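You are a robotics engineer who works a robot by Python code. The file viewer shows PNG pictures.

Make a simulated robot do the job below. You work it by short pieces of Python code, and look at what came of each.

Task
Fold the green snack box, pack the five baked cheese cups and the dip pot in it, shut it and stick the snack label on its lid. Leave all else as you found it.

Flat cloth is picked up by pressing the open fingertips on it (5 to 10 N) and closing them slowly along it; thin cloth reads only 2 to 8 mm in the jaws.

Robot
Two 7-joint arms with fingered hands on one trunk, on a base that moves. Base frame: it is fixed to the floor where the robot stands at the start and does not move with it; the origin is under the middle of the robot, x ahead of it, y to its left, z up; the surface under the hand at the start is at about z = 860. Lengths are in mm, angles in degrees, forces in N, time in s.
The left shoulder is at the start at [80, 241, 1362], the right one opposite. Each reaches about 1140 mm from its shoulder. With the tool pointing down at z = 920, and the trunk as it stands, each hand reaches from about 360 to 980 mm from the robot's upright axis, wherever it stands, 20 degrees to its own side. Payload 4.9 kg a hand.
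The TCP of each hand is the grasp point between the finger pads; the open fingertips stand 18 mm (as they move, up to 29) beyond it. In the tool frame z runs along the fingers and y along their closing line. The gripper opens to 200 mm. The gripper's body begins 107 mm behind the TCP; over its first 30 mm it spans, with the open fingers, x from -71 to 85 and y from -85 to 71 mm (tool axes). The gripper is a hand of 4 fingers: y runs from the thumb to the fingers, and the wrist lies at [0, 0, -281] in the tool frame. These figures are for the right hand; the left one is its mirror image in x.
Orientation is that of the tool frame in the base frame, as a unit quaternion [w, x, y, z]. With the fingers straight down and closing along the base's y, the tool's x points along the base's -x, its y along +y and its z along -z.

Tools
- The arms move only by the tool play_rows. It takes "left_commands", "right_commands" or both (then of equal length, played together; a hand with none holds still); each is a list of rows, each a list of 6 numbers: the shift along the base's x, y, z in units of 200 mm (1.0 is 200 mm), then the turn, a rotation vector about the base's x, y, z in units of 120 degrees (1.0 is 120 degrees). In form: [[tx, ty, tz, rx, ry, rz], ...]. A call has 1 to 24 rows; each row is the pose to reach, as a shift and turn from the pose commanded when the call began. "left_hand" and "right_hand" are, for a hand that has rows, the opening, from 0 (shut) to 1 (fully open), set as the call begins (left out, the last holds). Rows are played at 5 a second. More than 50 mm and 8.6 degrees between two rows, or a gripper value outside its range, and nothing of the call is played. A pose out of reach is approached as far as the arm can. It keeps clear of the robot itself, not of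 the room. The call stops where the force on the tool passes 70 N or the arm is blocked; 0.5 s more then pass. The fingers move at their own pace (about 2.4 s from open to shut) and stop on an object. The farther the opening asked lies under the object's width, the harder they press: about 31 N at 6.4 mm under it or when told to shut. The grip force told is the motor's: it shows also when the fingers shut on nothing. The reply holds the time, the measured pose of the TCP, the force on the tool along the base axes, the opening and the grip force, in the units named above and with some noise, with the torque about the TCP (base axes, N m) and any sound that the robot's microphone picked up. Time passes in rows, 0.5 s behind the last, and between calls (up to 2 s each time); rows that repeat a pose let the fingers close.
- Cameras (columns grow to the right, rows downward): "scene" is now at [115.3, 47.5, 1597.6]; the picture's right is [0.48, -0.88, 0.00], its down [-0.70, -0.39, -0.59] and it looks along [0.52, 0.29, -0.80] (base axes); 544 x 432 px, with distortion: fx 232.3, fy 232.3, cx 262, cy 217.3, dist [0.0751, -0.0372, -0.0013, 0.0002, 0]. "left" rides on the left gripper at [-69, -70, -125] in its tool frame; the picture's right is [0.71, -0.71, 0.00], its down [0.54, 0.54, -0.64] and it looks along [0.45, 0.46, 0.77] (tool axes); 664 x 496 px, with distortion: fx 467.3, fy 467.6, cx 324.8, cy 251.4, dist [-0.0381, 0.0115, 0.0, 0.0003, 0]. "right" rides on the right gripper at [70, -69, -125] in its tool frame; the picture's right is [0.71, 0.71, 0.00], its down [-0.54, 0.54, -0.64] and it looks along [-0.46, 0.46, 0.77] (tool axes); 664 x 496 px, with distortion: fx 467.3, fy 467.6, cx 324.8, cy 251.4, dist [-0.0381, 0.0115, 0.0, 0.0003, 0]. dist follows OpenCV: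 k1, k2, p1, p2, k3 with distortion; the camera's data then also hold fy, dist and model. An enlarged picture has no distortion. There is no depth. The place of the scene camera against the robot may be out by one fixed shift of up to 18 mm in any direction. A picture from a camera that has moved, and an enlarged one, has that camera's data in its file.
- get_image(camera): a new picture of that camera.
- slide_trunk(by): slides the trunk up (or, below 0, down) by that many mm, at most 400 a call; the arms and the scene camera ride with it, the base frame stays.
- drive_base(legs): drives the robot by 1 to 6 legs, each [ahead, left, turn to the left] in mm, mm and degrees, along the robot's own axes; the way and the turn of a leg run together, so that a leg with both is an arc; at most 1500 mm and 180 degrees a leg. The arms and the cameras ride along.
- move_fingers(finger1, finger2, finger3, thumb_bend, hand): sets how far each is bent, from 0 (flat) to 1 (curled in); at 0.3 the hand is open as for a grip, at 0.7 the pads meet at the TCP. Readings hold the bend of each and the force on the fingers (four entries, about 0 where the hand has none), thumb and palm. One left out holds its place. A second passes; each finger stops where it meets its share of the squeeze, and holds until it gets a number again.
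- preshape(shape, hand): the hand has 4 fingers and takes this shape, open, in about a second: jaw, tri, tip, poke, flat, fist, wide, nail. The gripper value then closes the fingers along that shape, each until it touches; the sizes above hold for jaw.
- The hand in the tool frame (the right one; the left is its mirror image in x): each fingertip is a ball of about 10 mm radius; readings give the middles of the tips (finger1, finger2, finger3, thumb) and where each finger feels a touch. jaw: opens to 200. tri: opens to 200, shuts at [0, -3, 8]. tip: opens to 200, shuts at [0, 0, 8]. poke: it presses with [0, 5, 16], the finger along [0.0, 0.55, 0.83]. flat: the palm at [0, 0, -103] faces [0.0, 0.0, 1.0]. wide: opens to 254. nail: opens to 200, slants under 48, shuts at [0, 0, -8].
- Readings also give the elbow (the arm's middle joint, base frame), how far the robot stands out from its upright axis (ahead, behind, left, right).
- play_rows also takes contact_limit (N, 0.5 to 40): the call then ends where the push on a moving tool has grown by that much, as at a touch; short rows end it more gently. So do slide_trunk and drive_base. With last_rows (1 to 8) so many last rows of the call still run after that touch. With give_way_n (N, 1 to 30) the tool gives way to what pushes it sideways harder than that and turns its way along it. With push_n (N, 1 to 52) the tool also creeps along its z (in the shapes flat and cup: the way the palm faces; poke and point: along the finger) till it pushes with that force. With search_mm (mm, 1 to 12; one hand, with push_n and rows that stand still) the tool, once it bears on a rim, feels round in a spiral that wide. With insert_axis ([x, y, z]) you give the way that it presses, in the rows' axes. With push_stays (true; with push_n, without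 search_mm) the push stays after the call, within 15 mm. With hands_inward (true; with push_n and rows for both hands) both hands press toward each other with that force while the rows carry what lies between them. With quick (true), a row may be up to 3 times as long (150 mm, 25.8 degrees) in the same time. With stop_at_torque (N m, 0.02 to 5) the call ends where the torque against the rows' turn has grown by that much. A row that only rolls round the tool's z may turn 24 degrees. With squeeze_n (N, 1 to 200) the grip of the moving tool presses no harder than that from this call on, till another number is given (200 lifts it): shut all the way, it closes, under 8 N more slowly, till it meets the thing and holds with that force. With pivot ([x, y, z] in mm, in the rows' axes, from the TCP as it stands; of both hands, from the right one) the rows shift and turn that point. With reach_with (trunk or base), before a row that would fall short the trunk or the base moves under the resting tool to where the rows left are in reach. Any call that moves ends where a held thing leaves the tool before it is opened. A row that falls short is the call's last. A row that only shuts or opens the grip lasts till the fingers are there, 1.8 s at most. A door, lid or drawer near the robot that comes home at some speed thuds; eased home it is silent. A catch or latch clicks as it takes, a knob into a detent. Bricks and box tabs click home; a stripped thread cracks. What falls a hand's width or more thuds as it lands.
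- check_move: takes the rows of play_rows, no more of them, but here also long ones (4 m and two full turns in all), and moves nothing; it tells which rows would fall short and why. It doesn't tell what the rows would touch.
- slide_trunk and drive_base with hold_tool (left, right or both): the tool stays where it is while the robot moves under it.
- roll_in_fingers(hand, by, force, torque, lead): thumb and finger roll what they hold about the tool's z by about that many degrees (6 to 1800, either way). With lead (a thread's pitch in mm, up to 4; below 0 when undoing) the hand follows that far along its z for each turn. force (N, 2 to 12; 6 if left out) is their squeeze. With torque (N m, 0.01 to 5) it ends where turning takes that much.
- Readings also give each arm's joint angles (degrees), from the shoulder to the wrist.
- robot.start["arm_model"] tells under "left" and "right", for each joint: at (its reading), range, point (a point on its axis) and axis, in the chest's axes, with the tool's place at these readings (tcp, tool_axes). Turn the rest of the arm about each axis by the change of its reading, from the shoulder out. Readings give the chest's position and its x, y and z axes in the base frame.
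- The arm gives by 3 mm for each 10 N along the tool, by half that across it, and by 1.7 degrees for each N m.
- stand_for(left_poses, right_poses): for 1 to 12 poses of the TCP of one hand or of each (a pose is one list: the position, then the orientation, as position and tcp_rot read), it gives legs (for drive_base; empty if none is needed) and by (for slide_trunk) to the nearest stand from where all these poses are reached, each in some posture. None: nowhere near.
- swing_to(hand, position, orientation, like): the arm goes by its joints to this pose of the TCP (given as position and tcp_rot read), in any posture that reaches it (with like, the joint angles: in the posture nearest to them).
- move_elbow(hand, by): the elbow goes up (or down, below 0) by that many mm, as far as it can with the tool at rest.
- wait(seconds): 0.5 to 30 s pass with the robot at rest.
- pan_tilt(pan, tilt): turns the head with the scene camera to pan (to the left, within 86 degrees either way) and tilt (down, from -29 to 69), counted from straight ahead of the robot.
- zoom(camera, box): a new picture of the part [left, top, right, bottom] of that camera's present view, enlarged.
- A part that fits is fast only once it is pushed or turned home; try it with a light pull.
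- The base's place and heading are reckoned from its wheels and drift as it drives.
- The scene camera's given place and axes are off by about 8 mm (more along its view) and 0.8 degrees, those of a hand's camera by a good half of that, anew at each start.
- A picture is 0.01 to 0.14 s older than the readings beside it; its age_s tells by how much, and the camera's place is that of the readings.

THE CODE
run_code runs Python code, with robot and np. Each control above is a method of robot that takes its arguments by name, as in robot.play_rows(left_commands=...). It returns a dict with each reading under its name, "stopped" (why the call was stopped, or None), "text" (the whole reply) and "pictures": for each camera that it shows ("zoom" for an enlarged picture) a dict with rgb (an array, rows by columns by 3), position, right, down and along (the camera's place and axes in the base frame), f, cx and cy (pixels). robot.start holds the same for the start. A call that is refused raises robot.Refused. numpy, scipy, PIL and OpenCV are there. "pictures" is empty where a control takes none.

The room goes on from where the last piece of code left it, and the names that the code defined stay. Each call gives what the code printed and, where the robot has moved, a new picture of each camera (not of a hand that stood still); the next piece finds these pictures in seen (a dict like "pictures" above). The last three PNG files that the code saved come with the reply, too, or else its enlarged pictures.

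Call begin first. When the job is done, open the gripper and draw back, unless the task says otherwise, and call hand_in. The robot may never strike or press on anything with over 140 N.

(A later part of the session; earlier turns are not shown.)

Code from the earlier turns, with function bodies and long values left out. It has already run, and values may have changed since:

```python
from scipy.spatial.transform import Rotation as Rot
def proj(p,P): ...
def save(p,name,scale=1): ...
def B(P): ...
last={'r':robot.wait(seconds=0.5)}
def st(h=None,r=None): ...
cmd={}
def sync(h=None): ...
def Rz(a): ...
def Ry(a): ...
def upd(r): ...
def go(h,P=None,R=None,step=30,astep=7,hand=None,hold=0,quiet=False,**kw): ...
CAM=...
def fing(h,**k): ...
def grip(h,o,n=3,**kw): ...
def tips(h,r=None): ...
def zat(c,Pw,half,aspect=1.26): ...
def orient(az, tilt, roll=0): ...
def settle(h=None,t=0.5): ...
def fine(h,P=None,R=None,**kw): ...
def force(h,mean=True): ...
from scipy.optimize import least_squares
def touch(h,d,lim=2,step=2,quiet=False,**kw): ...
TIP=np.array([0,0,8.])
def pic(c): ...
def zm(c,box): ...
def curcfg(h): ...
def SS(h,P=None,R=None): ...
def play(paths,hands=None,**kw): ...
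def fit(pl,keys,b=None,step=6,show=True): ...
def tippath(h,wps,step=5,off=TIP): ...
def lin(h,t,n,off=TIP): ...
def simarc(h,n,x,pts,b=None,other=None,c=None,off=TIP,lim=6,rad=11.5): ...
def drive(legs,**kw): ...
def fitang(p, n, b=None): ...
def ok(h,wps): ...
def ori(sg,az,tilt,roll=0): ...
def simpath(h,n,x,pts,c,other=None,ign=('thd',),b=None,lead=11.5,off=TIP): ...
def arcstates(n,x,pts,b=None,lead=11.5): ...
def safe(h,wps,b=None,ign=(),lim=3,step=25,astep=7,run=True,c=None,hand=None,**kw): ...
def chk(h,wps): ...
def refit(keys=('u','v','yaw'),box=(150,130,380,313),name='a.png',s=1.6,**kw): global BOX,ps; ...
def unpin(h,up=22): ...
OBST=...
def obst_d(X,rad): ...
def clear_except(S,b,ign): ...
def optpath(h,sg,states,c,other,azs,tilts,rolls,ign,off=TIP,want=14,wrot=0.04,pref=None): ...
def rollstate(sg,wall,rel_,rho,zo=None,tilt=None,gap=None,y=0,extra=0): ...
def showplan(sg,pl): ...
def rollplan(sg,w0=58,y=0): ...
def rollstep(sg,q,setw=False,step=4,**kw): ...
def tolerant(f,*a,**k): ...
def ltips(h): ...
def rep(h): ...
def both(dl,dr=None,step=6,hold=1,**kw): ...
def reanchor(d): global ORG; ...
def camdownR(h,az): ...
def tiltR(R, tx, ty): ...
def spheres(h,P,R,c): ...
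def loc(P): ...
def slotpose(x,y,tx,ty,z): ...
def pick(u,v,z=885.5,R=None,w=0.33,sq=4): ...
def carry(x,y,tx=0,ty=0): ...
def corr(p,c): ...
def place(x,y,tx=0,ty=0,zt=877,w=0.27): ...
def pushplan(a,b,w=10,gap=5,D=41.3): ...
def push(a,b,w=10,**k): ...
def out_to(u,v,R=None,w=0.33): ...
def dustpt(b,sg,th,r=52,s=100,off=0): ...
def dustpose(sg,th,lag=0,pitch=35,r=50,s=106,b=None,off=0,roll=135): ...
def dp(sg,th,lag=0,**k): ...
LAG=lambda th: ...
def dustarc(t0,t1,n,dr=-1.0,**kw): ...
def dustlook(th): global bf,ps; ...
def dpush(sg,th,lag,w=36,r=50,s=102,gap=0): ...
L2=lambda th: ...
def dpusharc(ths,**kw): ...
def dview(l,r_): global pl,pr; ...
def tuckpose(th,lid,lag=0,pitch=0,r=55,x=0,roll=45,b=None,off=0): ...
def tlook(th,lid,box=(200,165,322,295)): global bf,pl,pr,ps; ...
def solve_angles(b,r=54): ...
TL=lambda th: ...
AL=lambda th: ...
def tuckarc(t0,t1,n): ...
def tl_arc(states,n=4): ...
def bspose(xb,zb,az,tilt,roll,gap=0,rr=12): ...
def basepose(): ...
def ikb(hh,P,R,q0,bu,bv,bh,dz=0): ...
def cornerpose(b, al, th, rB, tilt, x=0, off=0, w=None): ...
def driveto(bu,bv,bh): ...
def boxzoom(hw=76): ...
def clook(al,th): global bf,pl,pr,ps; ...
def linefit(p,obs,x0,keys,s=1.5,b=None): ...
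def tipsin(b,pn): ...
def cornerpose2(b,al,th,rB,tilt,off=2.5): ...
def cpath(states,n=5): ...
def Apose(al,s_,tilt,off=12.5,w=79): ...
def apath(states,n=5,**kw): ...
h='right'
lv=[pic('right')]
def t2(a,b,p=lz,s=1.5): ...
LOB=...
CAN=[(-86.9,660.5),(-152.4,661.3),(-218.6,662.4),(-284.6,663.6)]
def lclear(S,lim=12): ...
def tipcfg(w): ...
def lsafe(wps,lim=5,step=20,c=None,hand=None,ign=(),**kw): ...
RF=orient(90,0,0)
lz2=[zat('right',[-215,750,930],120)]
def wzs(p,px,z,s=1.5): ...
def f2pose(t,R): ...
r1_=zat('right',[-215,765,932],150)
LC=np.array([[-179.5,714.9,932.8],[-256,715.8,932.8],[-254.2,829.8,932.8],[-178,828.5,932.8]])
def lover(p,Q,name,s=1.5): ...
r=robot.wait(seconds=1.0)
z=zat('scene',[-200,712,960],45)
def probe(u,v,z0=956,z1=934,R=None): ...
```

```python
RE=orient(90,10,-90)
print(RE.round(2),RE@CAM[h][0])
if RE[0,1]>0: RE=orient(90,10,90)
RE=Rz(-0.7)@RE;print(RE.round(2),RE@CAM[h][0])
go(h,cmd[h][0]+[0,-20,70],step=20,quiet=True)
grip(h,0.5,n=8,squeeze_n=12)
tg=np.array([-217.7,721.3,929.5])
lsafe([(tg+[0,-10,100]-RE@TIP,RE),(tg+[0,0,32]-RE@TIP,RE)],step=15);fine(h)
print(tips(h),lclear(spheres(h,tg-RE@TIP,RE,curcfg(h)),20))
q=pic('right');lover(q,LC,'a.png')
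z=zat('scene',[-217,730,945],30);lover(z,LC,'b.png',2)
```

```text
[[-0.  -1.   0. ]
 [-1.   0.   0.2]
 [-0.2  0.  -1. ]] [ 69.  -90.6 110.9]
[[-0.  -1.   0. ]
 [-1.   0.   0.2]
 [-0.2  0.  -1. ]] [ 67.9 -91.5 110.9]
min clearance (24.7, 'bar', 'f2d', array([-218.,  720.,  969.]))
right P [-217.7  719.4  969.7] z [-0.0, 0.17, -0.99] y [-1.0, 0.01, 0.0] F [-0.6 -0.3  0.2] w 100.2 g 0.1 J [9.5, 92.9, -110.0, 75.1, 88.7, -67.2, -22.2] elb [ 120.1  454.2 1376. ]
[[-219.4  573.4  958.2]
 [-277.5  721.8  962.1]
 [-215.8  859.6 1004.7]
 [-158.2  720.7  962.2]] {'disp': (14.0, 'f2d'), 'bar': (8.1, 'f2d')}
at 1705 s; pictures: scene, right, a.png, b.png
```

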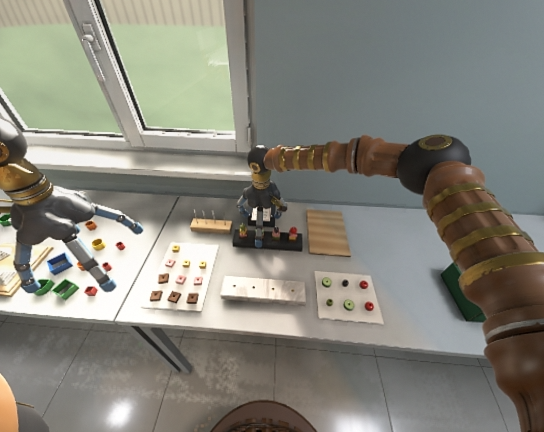

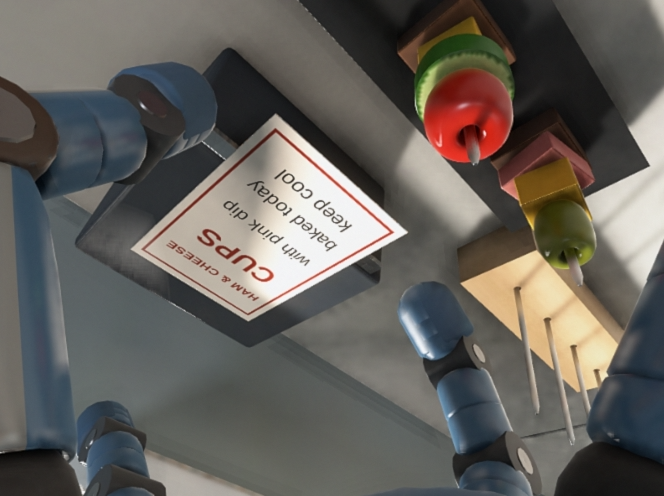

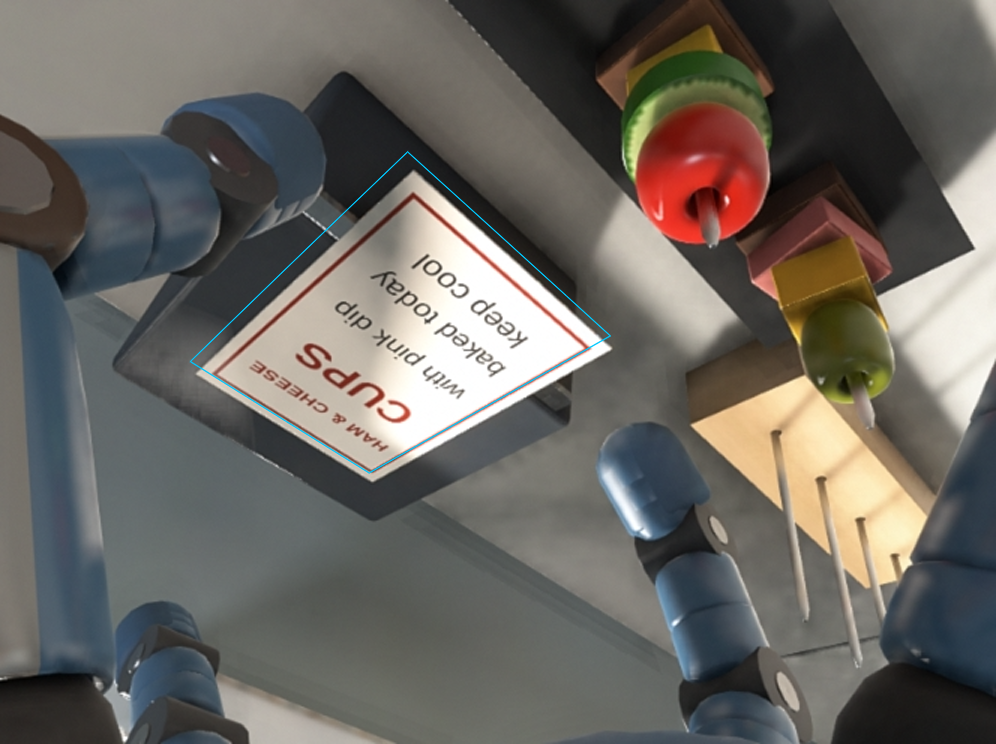

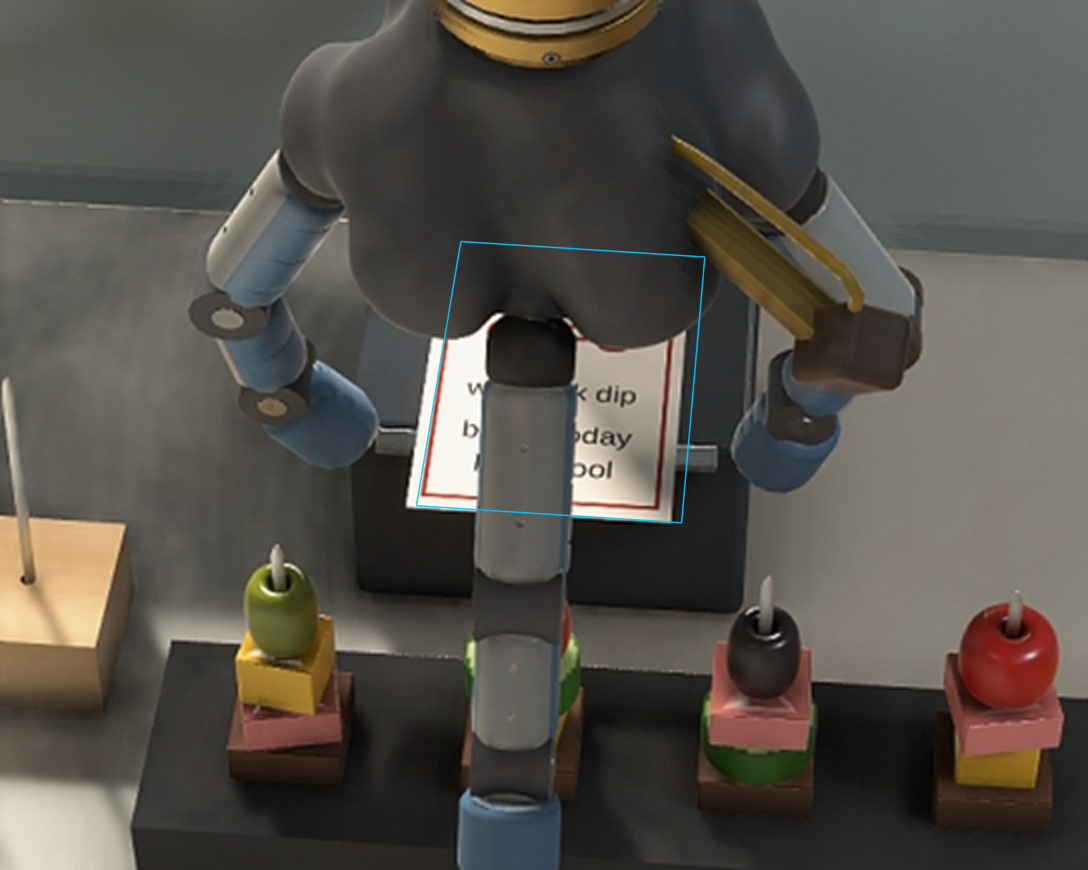

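```python
for a,b in [((415,170),(192,398)),((612,349),(529,87)),((197,375),(561,744)),((372,482),(881,535))]:
    p0=dict(lz2[0])
    print(t2(a,b,[q,p0]))
print(t2((612,349),(545,-4),[q,r1_]),t2((197,375),(533,653),[q,r1_]))
print(t2((713,246),(103,76),[q,lz2[0]]))
print('tips in cam',proj(q,B(tips(h))).round(1)*1.5)
```

```text
(array([-182.2,  712.6,  940.1]), array([0.3, 0.3]))
(array([-255.9,  714.3,  939.1]), array([0.6, 0.6]))
(array([-181. ,  822.3,  940.7]), array([0.1, 0.1]))
(array([-254.4,  825.5,  938.8]), array([0.1, 0.1]))
(array([-256.6,  714.8,  937.9]), array([0.7, 0.7])) (array([-181.4,  824.3,  938.8]), array([0.3, 0.3]))
(array([-219.3,  662.3,  975.5]), array([0.8, 0.8]))
tips in cam [[1339.9 -231.6]
 [ 641.5  461.8]
 [ 163.2  634. ]
 [ 278.2  171.6]]
at 1705 s; pictures: none, as the robot has not moved
```

```python
A=np.array([wzs(q,px,936.2) for px in [(415,170),(612,349),(372,482),(197,375)]]);Bq=np.array([wzs(lz2[0],px,936.2) for px in [(192,398),(529,87),(881,535),(561,744)]])
print(A,Bq);LC=(A+Bq)/2;print(LC)
for k in ('disp','bar'): LOB[k][1][2]=935
tg=np.array([(LC[0,0]+LC[1,0])/2,(LC[0,1]+LC[1,1])/2+6.3,933.5]);print(tg)
r=go(h,tg-RE@TIP,RE,step=3,contact_limit=3,quiet=True);fine(h,tg-RE@TIP,RE);print(tips(h))
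q=pic('right');lover(q,LC,'a.png')
z=zat('scene',[-217,725,940],20);lover(z,LC,'b.png',2)
```

```text
[[-183.1  715.3  936.2]
 [-258.   716.7  936.2]
 [-256.4  829.3  936.2]
 [-182.1  828.3  936.2]] [[-180.9  713.6  936.2]
 [-255.9  714.6  936.2]
 [-254.3  827.4  936.2]
 [-179.3  826.   936.2]]
[[-182.   714.5  936.2]
 [-257.   715.6  936.2]
 [-255.3  828.3  936.2]
 [-180.7  827.2  936.2]]
[-219.5  721.3  933.5]
right P [-218.2  720.7  940.8] z [-0.0, 0.17, -0.99] y [-1.0, 0.01, 0.0] F [-0.1  1.1  0.7] w 100.2 g 0.1 J [8.5, 90.9, -111.5, 73.2, 87.7, -65.4, -22.4] elb [ 113.2  456.5 1359.7]
[[-219.9  574.7  929.2]
 [-278.   723.1  933.3]
 [-216.2  860.9  975.9]
 [-158.7  722.   933.2]]
at 1710 s; pictures: scene, right, a.png, b.png
```

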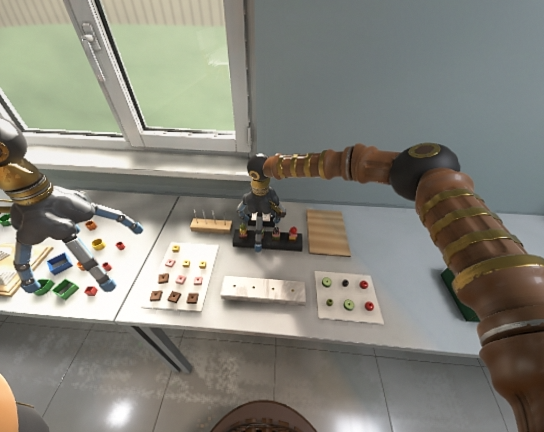

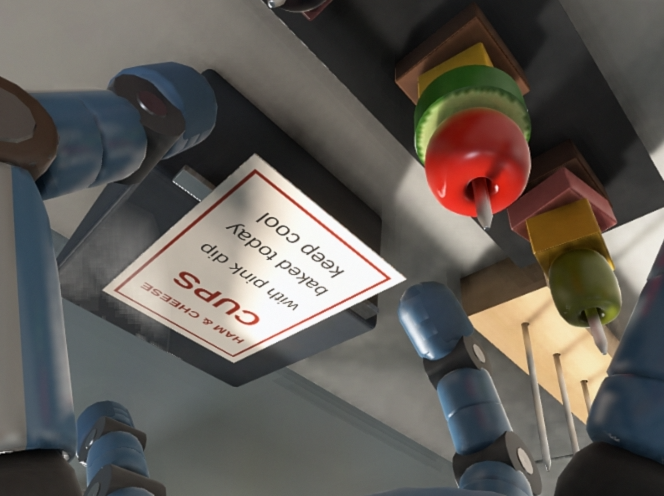

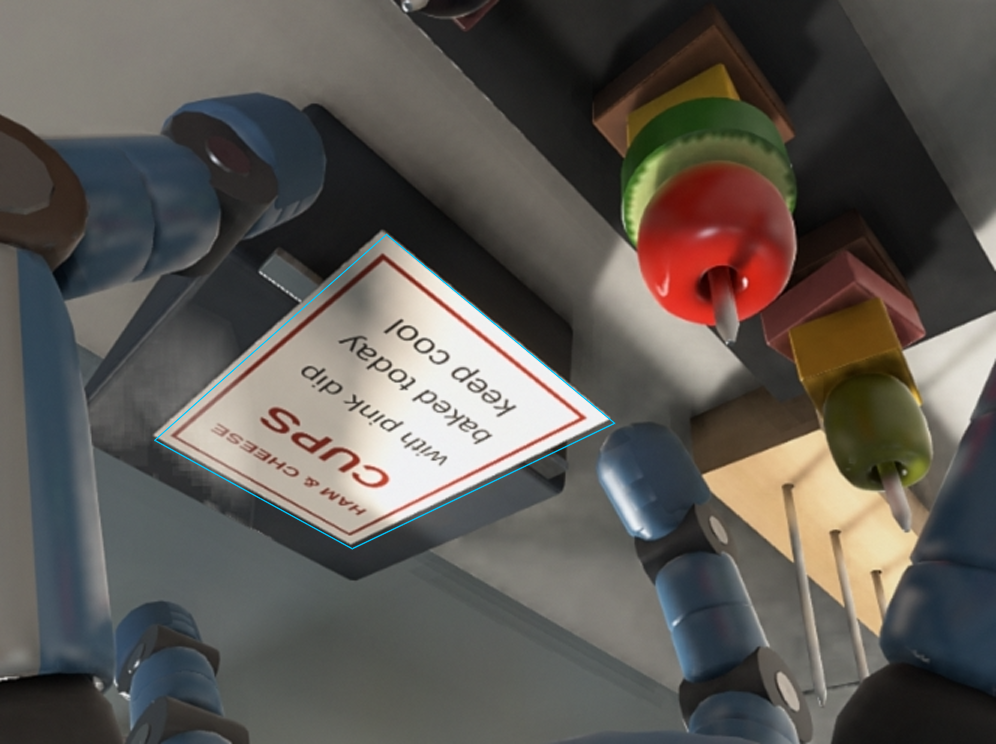

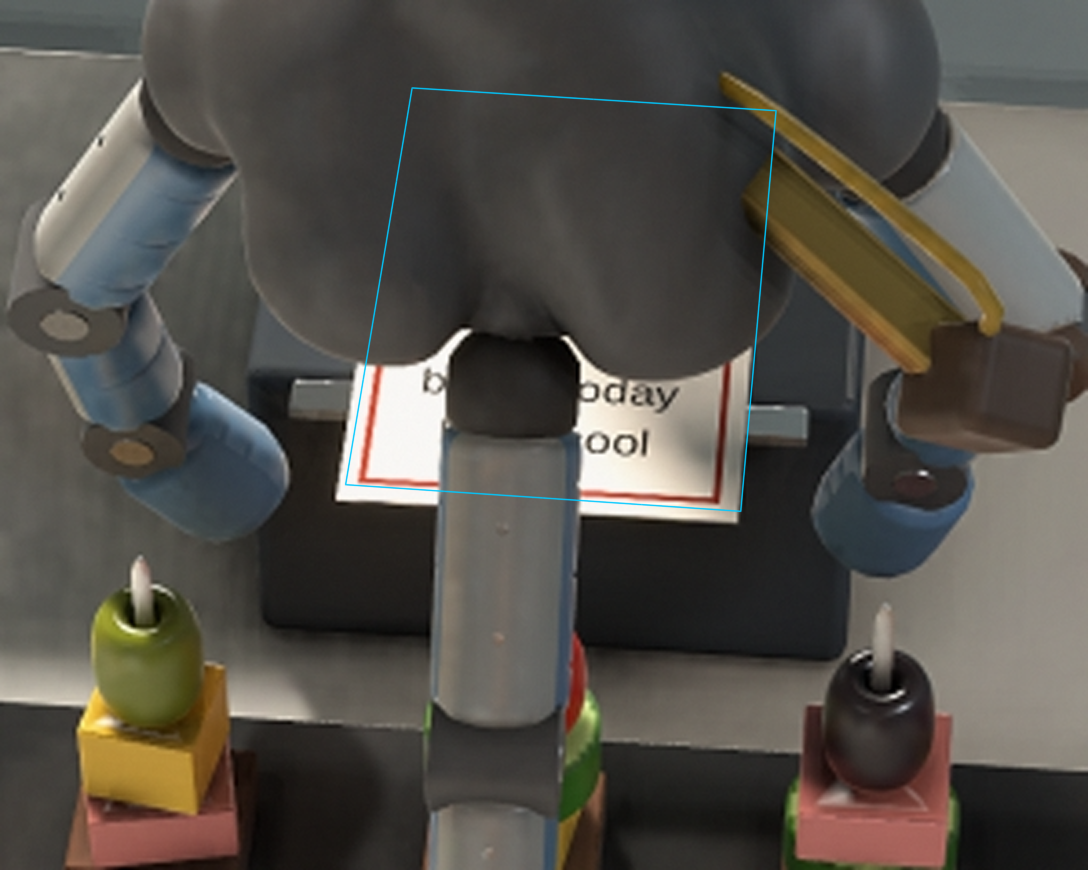

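```python
go(h,cmd[h][0]+[-1.0,0.8,0],hold=1,quiet=True)
r=tolerant(grip,h,0.3,n=12,squeeze_n=10);settle();st(h);print(tips(h),last['r']['right_finger forces'],force(h))
print([l for l in last['r']['text'].split('\n') if 'touch' in l or 'sound' in l])
q=pic('right');lover(q,LC,'a.png')
z=zat('scene',[-217,725,940],20);lover(z,LC,'b.png',2)
```

```text
>> stopped in row 2 (right hand): the held thing left the tool; the commanded pose is now the measured one
left P [-595.1  358.  1169.4] z [0.0, 0.0, -1.0] y [0.76, -0.65, 0.0] F [ 0.6  0.  -0.5] w 199.4 g 0.1 J [92.8, 94.0, -78.2, 135.0, 100.9, -95.4, -87.7] elb [-840.4   26.8 1403.3]
right P [-219.9  721.4  940. ] z [-0.0, 0.17, -0.99] y [-1.0, 0.01, 0.0] F [-0.7 -0.  -0.4] w 60.5 g 0.0 J [8.3, 90.8, -111.4, 72.9, 87.7, -65.5, -22.5] elb [ 111.6  456.1 1357.8]
STOPPED stopped in row 2 (right hand): the held thing left the tool; the commanded pose is now the measured one
right P [-219.9  721.4  940. ] z [-0.0, 0.17, -0.99] y [-1.0, 0.01, 0.0] F [-0.3 -1.   0.5] w 60.8 g 0.1 J [8.3, 90.8, -111.4, 72.9, 87.7, -65.5, -22.5] elb [ 111.6  456.1 1357.8]
[[-220.9  574.7  929.4]
 [-258.7  723.   932.3]
 [-219.1  861.1  975.2]
 [-180.1  722.5  931.3]] [0.0, 0.0, 0.1, 0.1, 0.1, 0.1] [-0.3 -0.   0.3]
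[]
at 1715 s; pictures: scene, right, a.png, b.png
```

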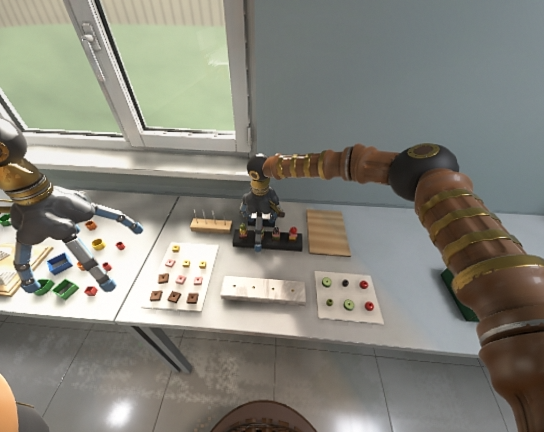

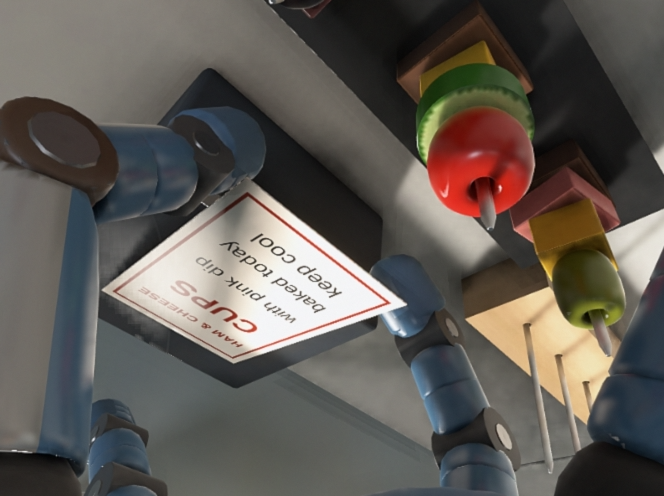

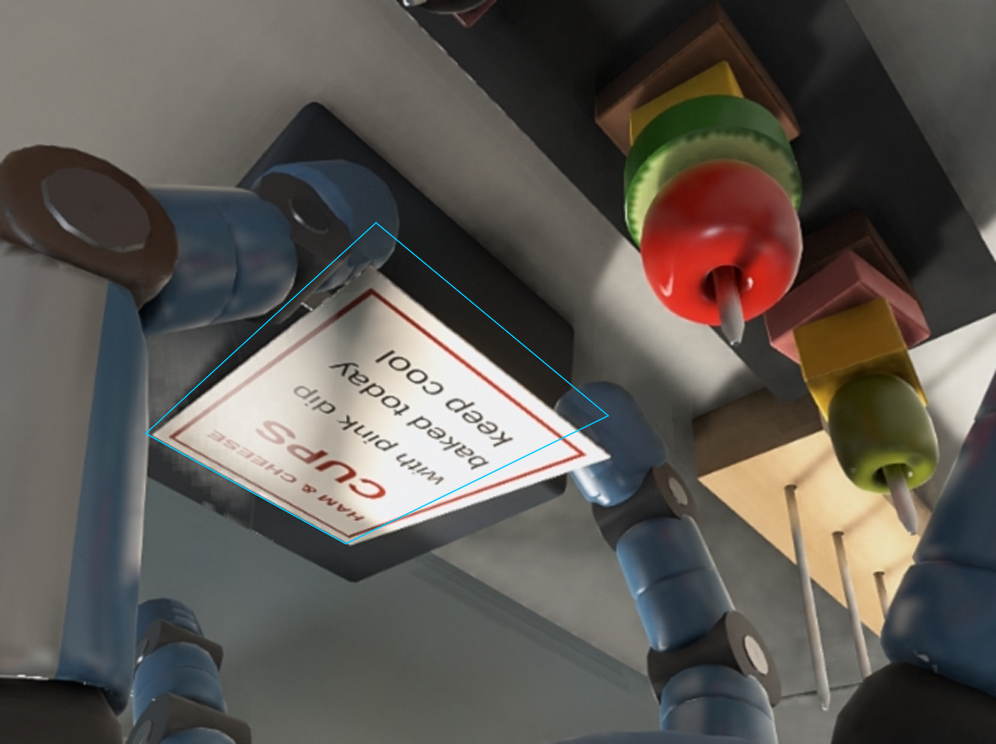

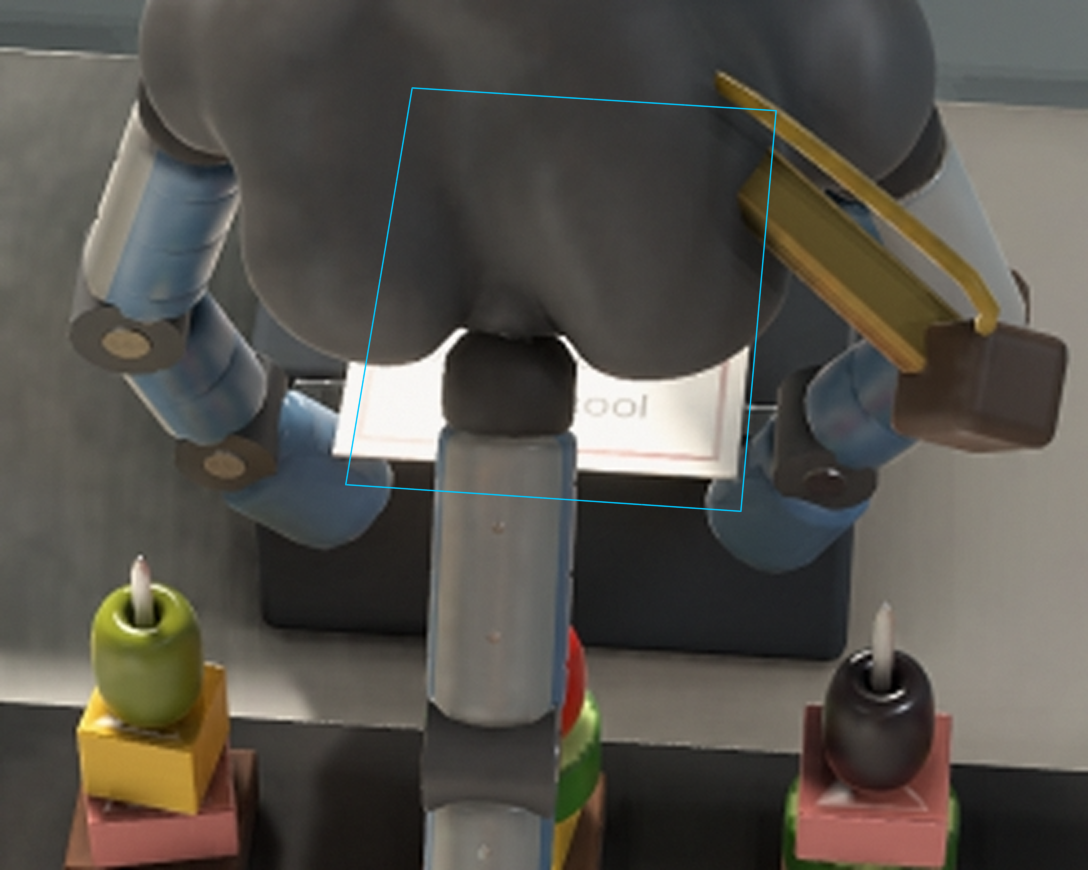

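```python
sync(h)
for j in range(4): CAN[j]=(CAN[j][0]-1,CAN[j][1])
HP=np.array([-218.7,827.7,935.5]);YL=Rz(-0.7)
def vpose(L,g,tilt):
    R=YL@orient(90,tilt,-90);g=np.radians(g)
    C=HP+YL@np.array([0,-L*np.cos(g),L*np.sin(g)])
    return C+R[:,2]*15.5-R@TIP,R
print(vpose(108.5,6.3,10)[0],cmd[h][0],np.degrees(Rot.from_matrix(vpose(108.5,6.3,10)[1]@cmd[h][1].T).as_rotvec()))
def vpath(states,n=4):
    w=[]
    for a,b in zip(states[:-1],states[1:]):
        for f in np.linspace(0,1,n+1)[1:]: w.append(vpose(*(np.array(a,float)*(1-f)+np.array(b,float)*f)))
    print('clear',[lclear(spheres(h,*x,curcfg(h)),6) for x in w[n-1::n]]);ok(h,w[n-1::n])
    tolerant(play,{h:w+[w[-1]]});settle();st(h)
def Lq(g,H0=None):
    H0=HP if H0 is None else H0;g=np.radians(g);e=np.array([0,-np.cos(g),np.sin(g)])*114
    return np.array([H0+YL@(np.array([a,0,0])+b*e) for a,b in ((38,1),(-38,1),(-38,0),(38,0))])
def llook(g):
    global q,z
    q=pic('right');lover(q,Lq(g),'a.png');z=zat('scene',[-217,750,970],28);lover(z,Lq(g),'b.png',2)
vpath([(108.5,6.3,10),(107,11,9),(103,20,7),(99,28,5)],5);llook(28)
```

```text
[-220.   721.2  940. ] [-219.9  721.4  940. ] [ 0.3 -0.2 -0.2]
clear [{'bar': (3.2, 'f2d')}, {}, {}]
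right P [-219.2  741.7  975. ] z [0.0, 0.09, -1.0] y [-1.0, 0.02, -0.0] F [1.1 0.2 0.1] w 60.8 g 0.1 J [6.1, 90.7, -107.2, 63.8, 93.7, -72.2, -31.0] elb [  94.9  457.3 1359.7]
at 1720 s; pictures: scene, right, a.png, b.png
```

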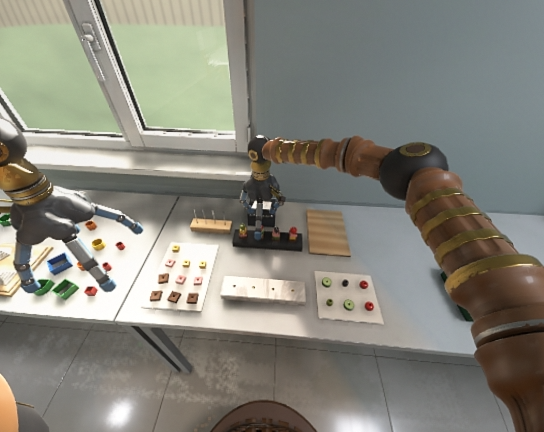

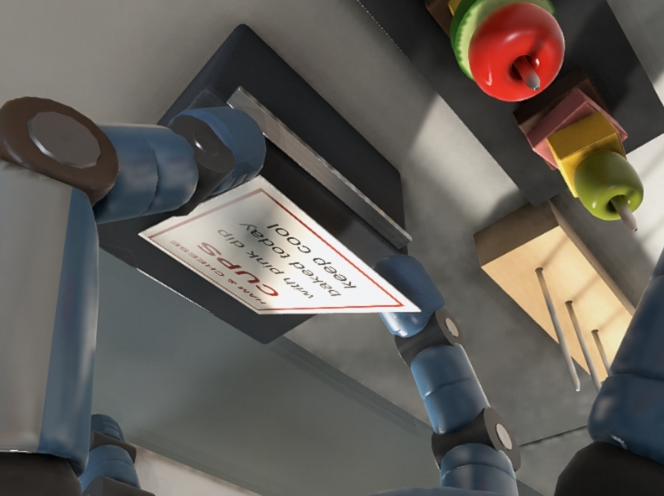

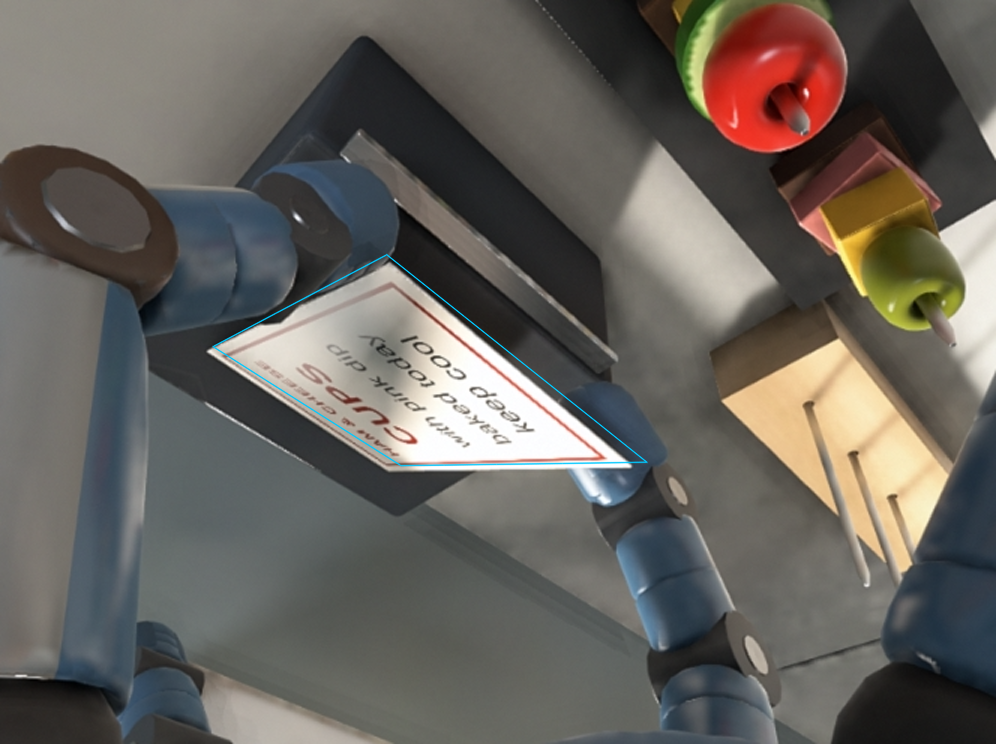

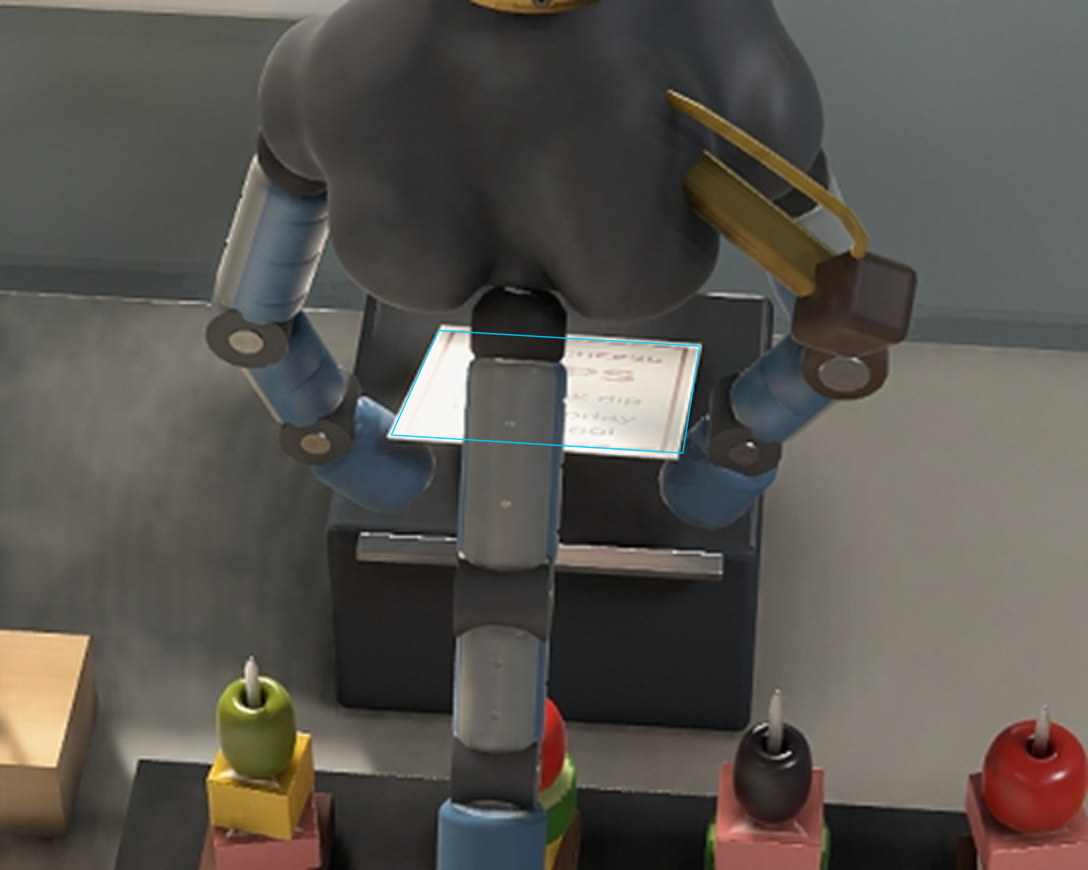

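```python
fing(h,finger3=0.33);print(last['r']['right_fingertips'],last['r']['right_bend'])
HP=HP+[0,3,0]
print(vpose(101.5,27.3,5)[0],cmd[h][0])
vpath([(101.5,27.3,5),(98,38,2),(96,51,0)],6);llook(48);print(tips(h))
```

```text
[[146.4, -0.4, -14.3], [0.1, 38.7, 7.9], [-137.1, -1.1, -4.4], [0.0, -39.9, 8.7]] [0.0, 0.58, 0.09, 0.58]
[-219.8  741.2  974.6] [-219.8  740.9  974.5]
clear [{}, {}]
right P [-219.   770.  1002.8] z [0.0, 0.0, -1.0] y [-1.0, 0.02, -0.0] F [ 1.8 -0.4  0.7] w 138.0 g 0.8 J [0.8, 89.6, -103.5, 48.2, 98.5, -79.5, -42.0] elb [  51.9  454.6 1355.7]
[[-221.5  623.6 1017. ]
 [-257.7  770.6  994.7]
 [-214.8  901.5 1004.4]
 [-179.1  769.2  994.3]]
at 1724 s; pictures: scene, right, a.png, b.png
```

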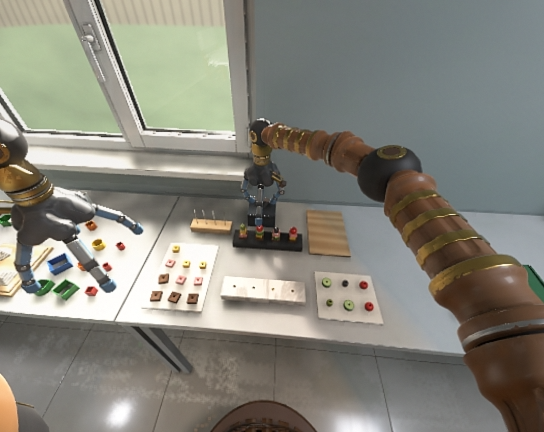

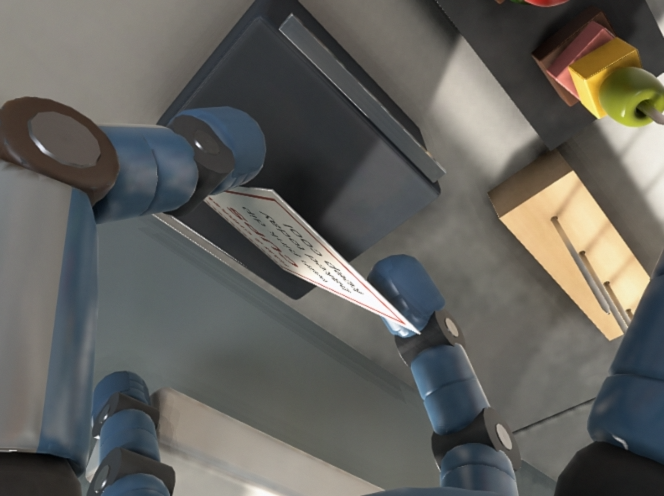

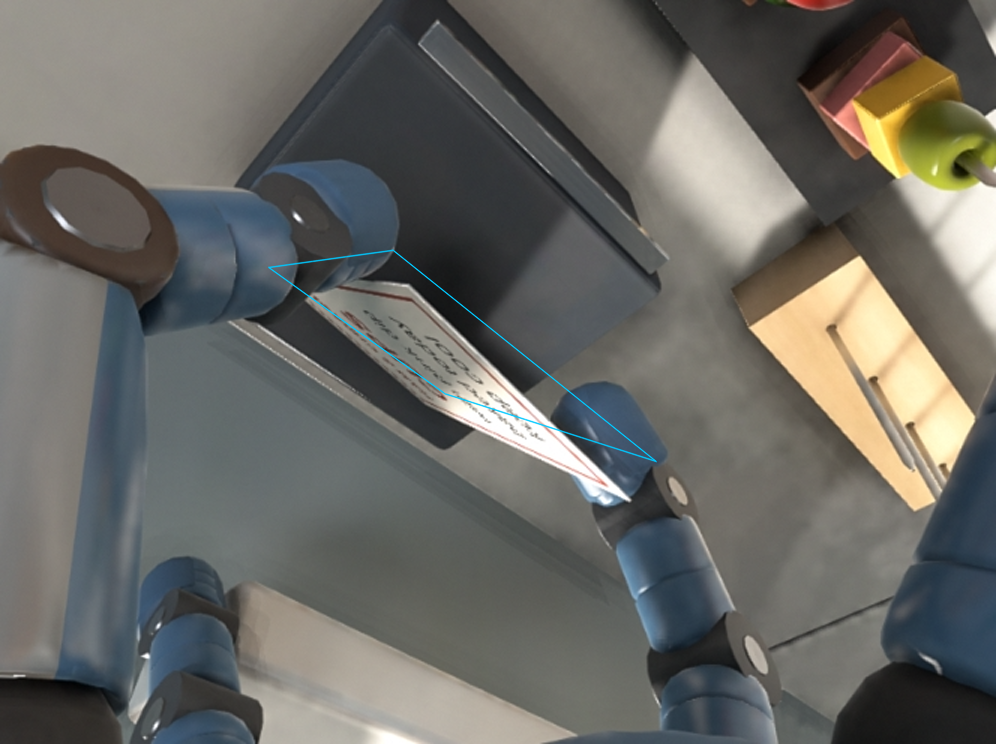

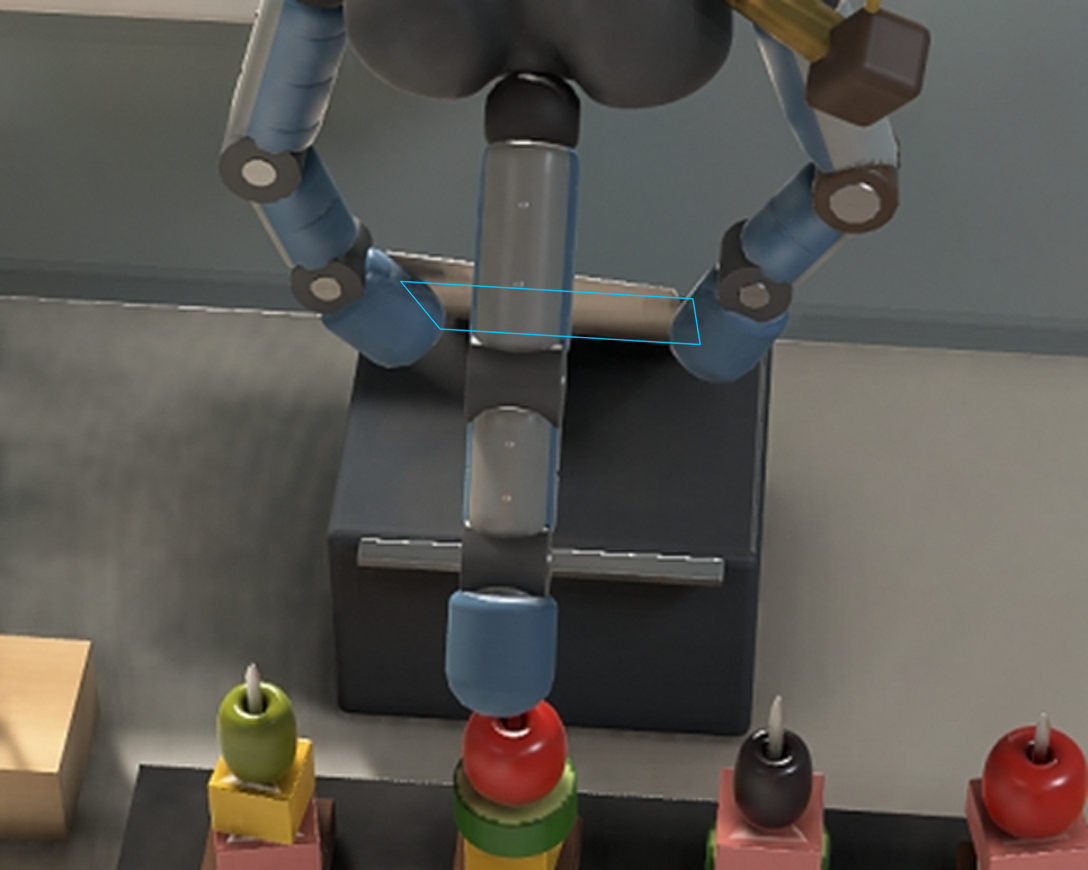

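```python
def fstate():
    r=last['r'];print(r['right_fingertips'],r['right_bend'],r['right_finger forces'],r['right_grip_width'],r['right_gripper_force'],r['right_shape'],force(h,False))
settle();fstate()
r=fing(h,finger3=0.33);fstate();print(r['text'].split('\n')[0])
settle(t=1);fstate()
def lfit(p,pts,x0,s=1.5):
    # pts: dict corner index -> pixel ; corners FR,FL,BL,BR ; x: rear-edge middle u,v, yaw, slope
    def Q(x):
        g=np.radians(x[3]);e=np.array([0,-np.cos(g),np.sin(g)])*114
        return np.array([np.array([x[0],x[1],935.7])+Rz(x[2])@(np.array([a,0,0])+b*e) for a,b in ((38,1),(-38,1),(-38,0),(38,0))])
    f=lambda x:np.concatenate([(proj(p,B(Q(x)[k]))[0]+.5)*s-.5-np.array(v) for k,v in pts.items()])
    s_=least_squares(f,x0);print(s_.x,s_.fun);return Q(s_.x)
Q=lfit(q,{0:(411,284),1:(631,502),2:(431,410)},[-218,832,0,52]);print(Q)
```

```text
[[146.4, -0.4, -14.3], [0.1, 38.7, 7.9], [-131.6, -1.7, -1.5], [0.0, -39.9, 8.7]] [0.0, 0.58, 0.14, 0.58] [0.0, 0.0, 1.4, 0.1, 0.0, 0.0] 138.0 0.4 fingers [ 0.3 -0.4  0.3]
[[146.4, -0.4, -14.3], [0.1, 38.7, 7.9], [-127.6, -0.3, 0.9], [0.0, -39.9, 8.7]] [0.0, 0.58, 0.16, 0.58] [0.0, 0.1, 2.0, 0.1, 0.0, 0.0] 138.0 1.0 fingers [ 1.  -1.7 -1.4]
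time: 1725.2
[[146.4, -0.4, -14.3], [0.1, 38.7, 7.9], [-132.3, -1.4, -2.2], [0.0, -39.9, 8.7]] [0.0, 0.58, 0.14, 0.58] [0.0, 0.1, 1.7, 0.0, 0.0, 0.1] 138.0 0.6 fingers [ 2.2 -0.6 -0.1]
[-218.   836.7   -6.3   48.5] [-1.   3.7  4.8 -2.3 -5.5 -3.4]
[[-188.5  757.4 1021. ]
 [-264.1  765.7 1021. ]
 [-255.8  840.9  935.7]
 [-180.3  832.6  935.7]]
at 1726 s; pictures: scene
```

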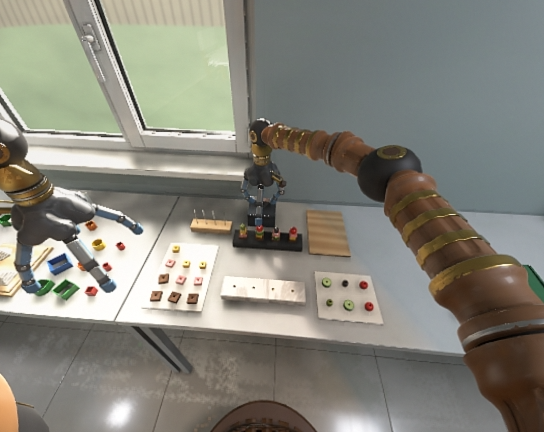

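```python
zz=zm('right',[40,330,260,496]);save(zz,'a.png',1.5)
print(t2((100,358),(205,418),lv,1),t2((100,358),(160,392),[lv[0],q],1))
r=robot.wait(seconds=2);upd(r);print(force(h),r['right_moment'],[l for l in r['text'].split('\n') if 'touch' in l])
```

```text
(array([-224.6,  887.8, 1004.9]), array([0.2, 0.2])) (array([-227. ,  889.2, 1003.6]), array([0.3, 0.3]))
[ 1.6 -0.9 -0.5] [-0.01, 0.06, -0.2] ['right_touch: [-, -, [-116.6, 8.5, -24.2], -]']
at 1728 s; pictures: scene, a.png
```

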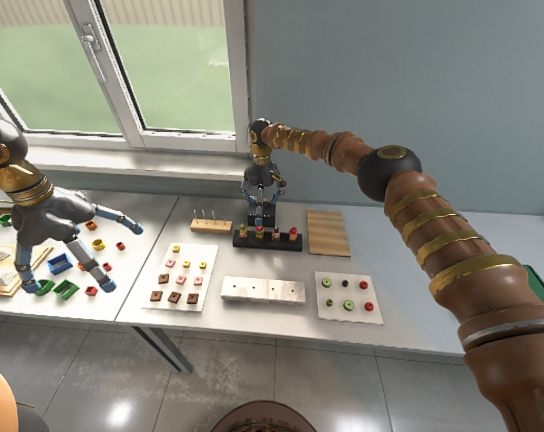

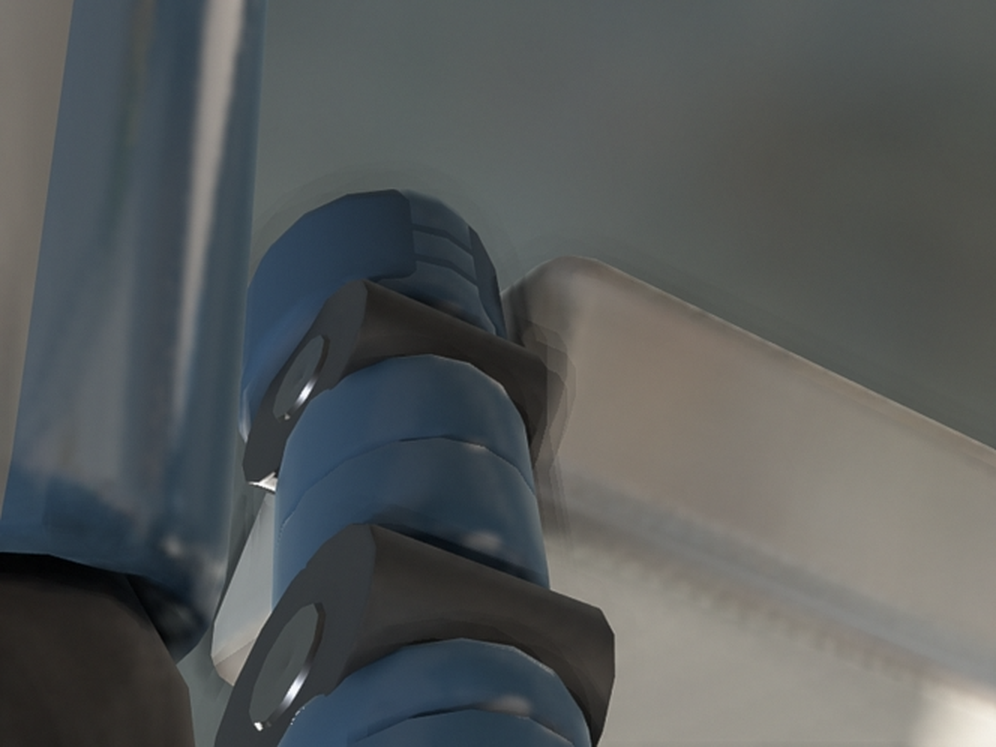

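```python
LOB['sill']=([-1500,886,1000],[-222,935,1035]);OBST['sill']=LOB['sill']
go(h,cmd[h][0],Rz(-4)@cmd[h][1],astep=1,hold=2,quiet=True);settle();fstate()
fing(h,finger3=0.42);fstate()
fing(h,finger1=0.3);fstate();print(tips(h),lclear(SS(h),15))
llook(49)
```

```text
[[146.4, -0.4, -14.3], [0.1, 38.7, 7.9], [-134.2, 0.7, -3.8], [0.0, -39.9, 8.7]] [0.0, 0.58, 0.13, 0.58] [0.1, 0.0, 0.0, 0.0, 0.0, 0.1] 138.0 0.0 fingers [ 0.3  0.8 -0.6]
[[146.4, -0.4, -14.3], [0.1, 38.7, 7.9], [-119.2, -0.1, 4.8], [0.0, -39.9, 8.7]] [0.0, 0.58, 0.23, 0.58] [0.1, 0.0, 0.0, 0.0, 0.0, 0.0] 138.0 0.0 fingers [-0.5 -1.  -0.2]
[[128.4, -0.1, -0.6], [0.1, 38.7, 7.9], [-117.4, -0.2, 5.3], [0.0, -39.9, 8.7]] [0.18, 0.58, 0.25, 0.58] [0.0, 0.0, 0.0, 0.1, 0.1, 0.0] 119.0 0.0 fingers [-0.2  0.1  0. ]
[[-230.5  641.7 1004.1]
 [-258.3  772.9  996. ]
 [-209.6  886.7  999.3]
 [-179.9  766.3  995.6]] {'sill': (-4.0, 'f3m')}
at 1733 s; pictures: scene, right, a.png, b.png
```

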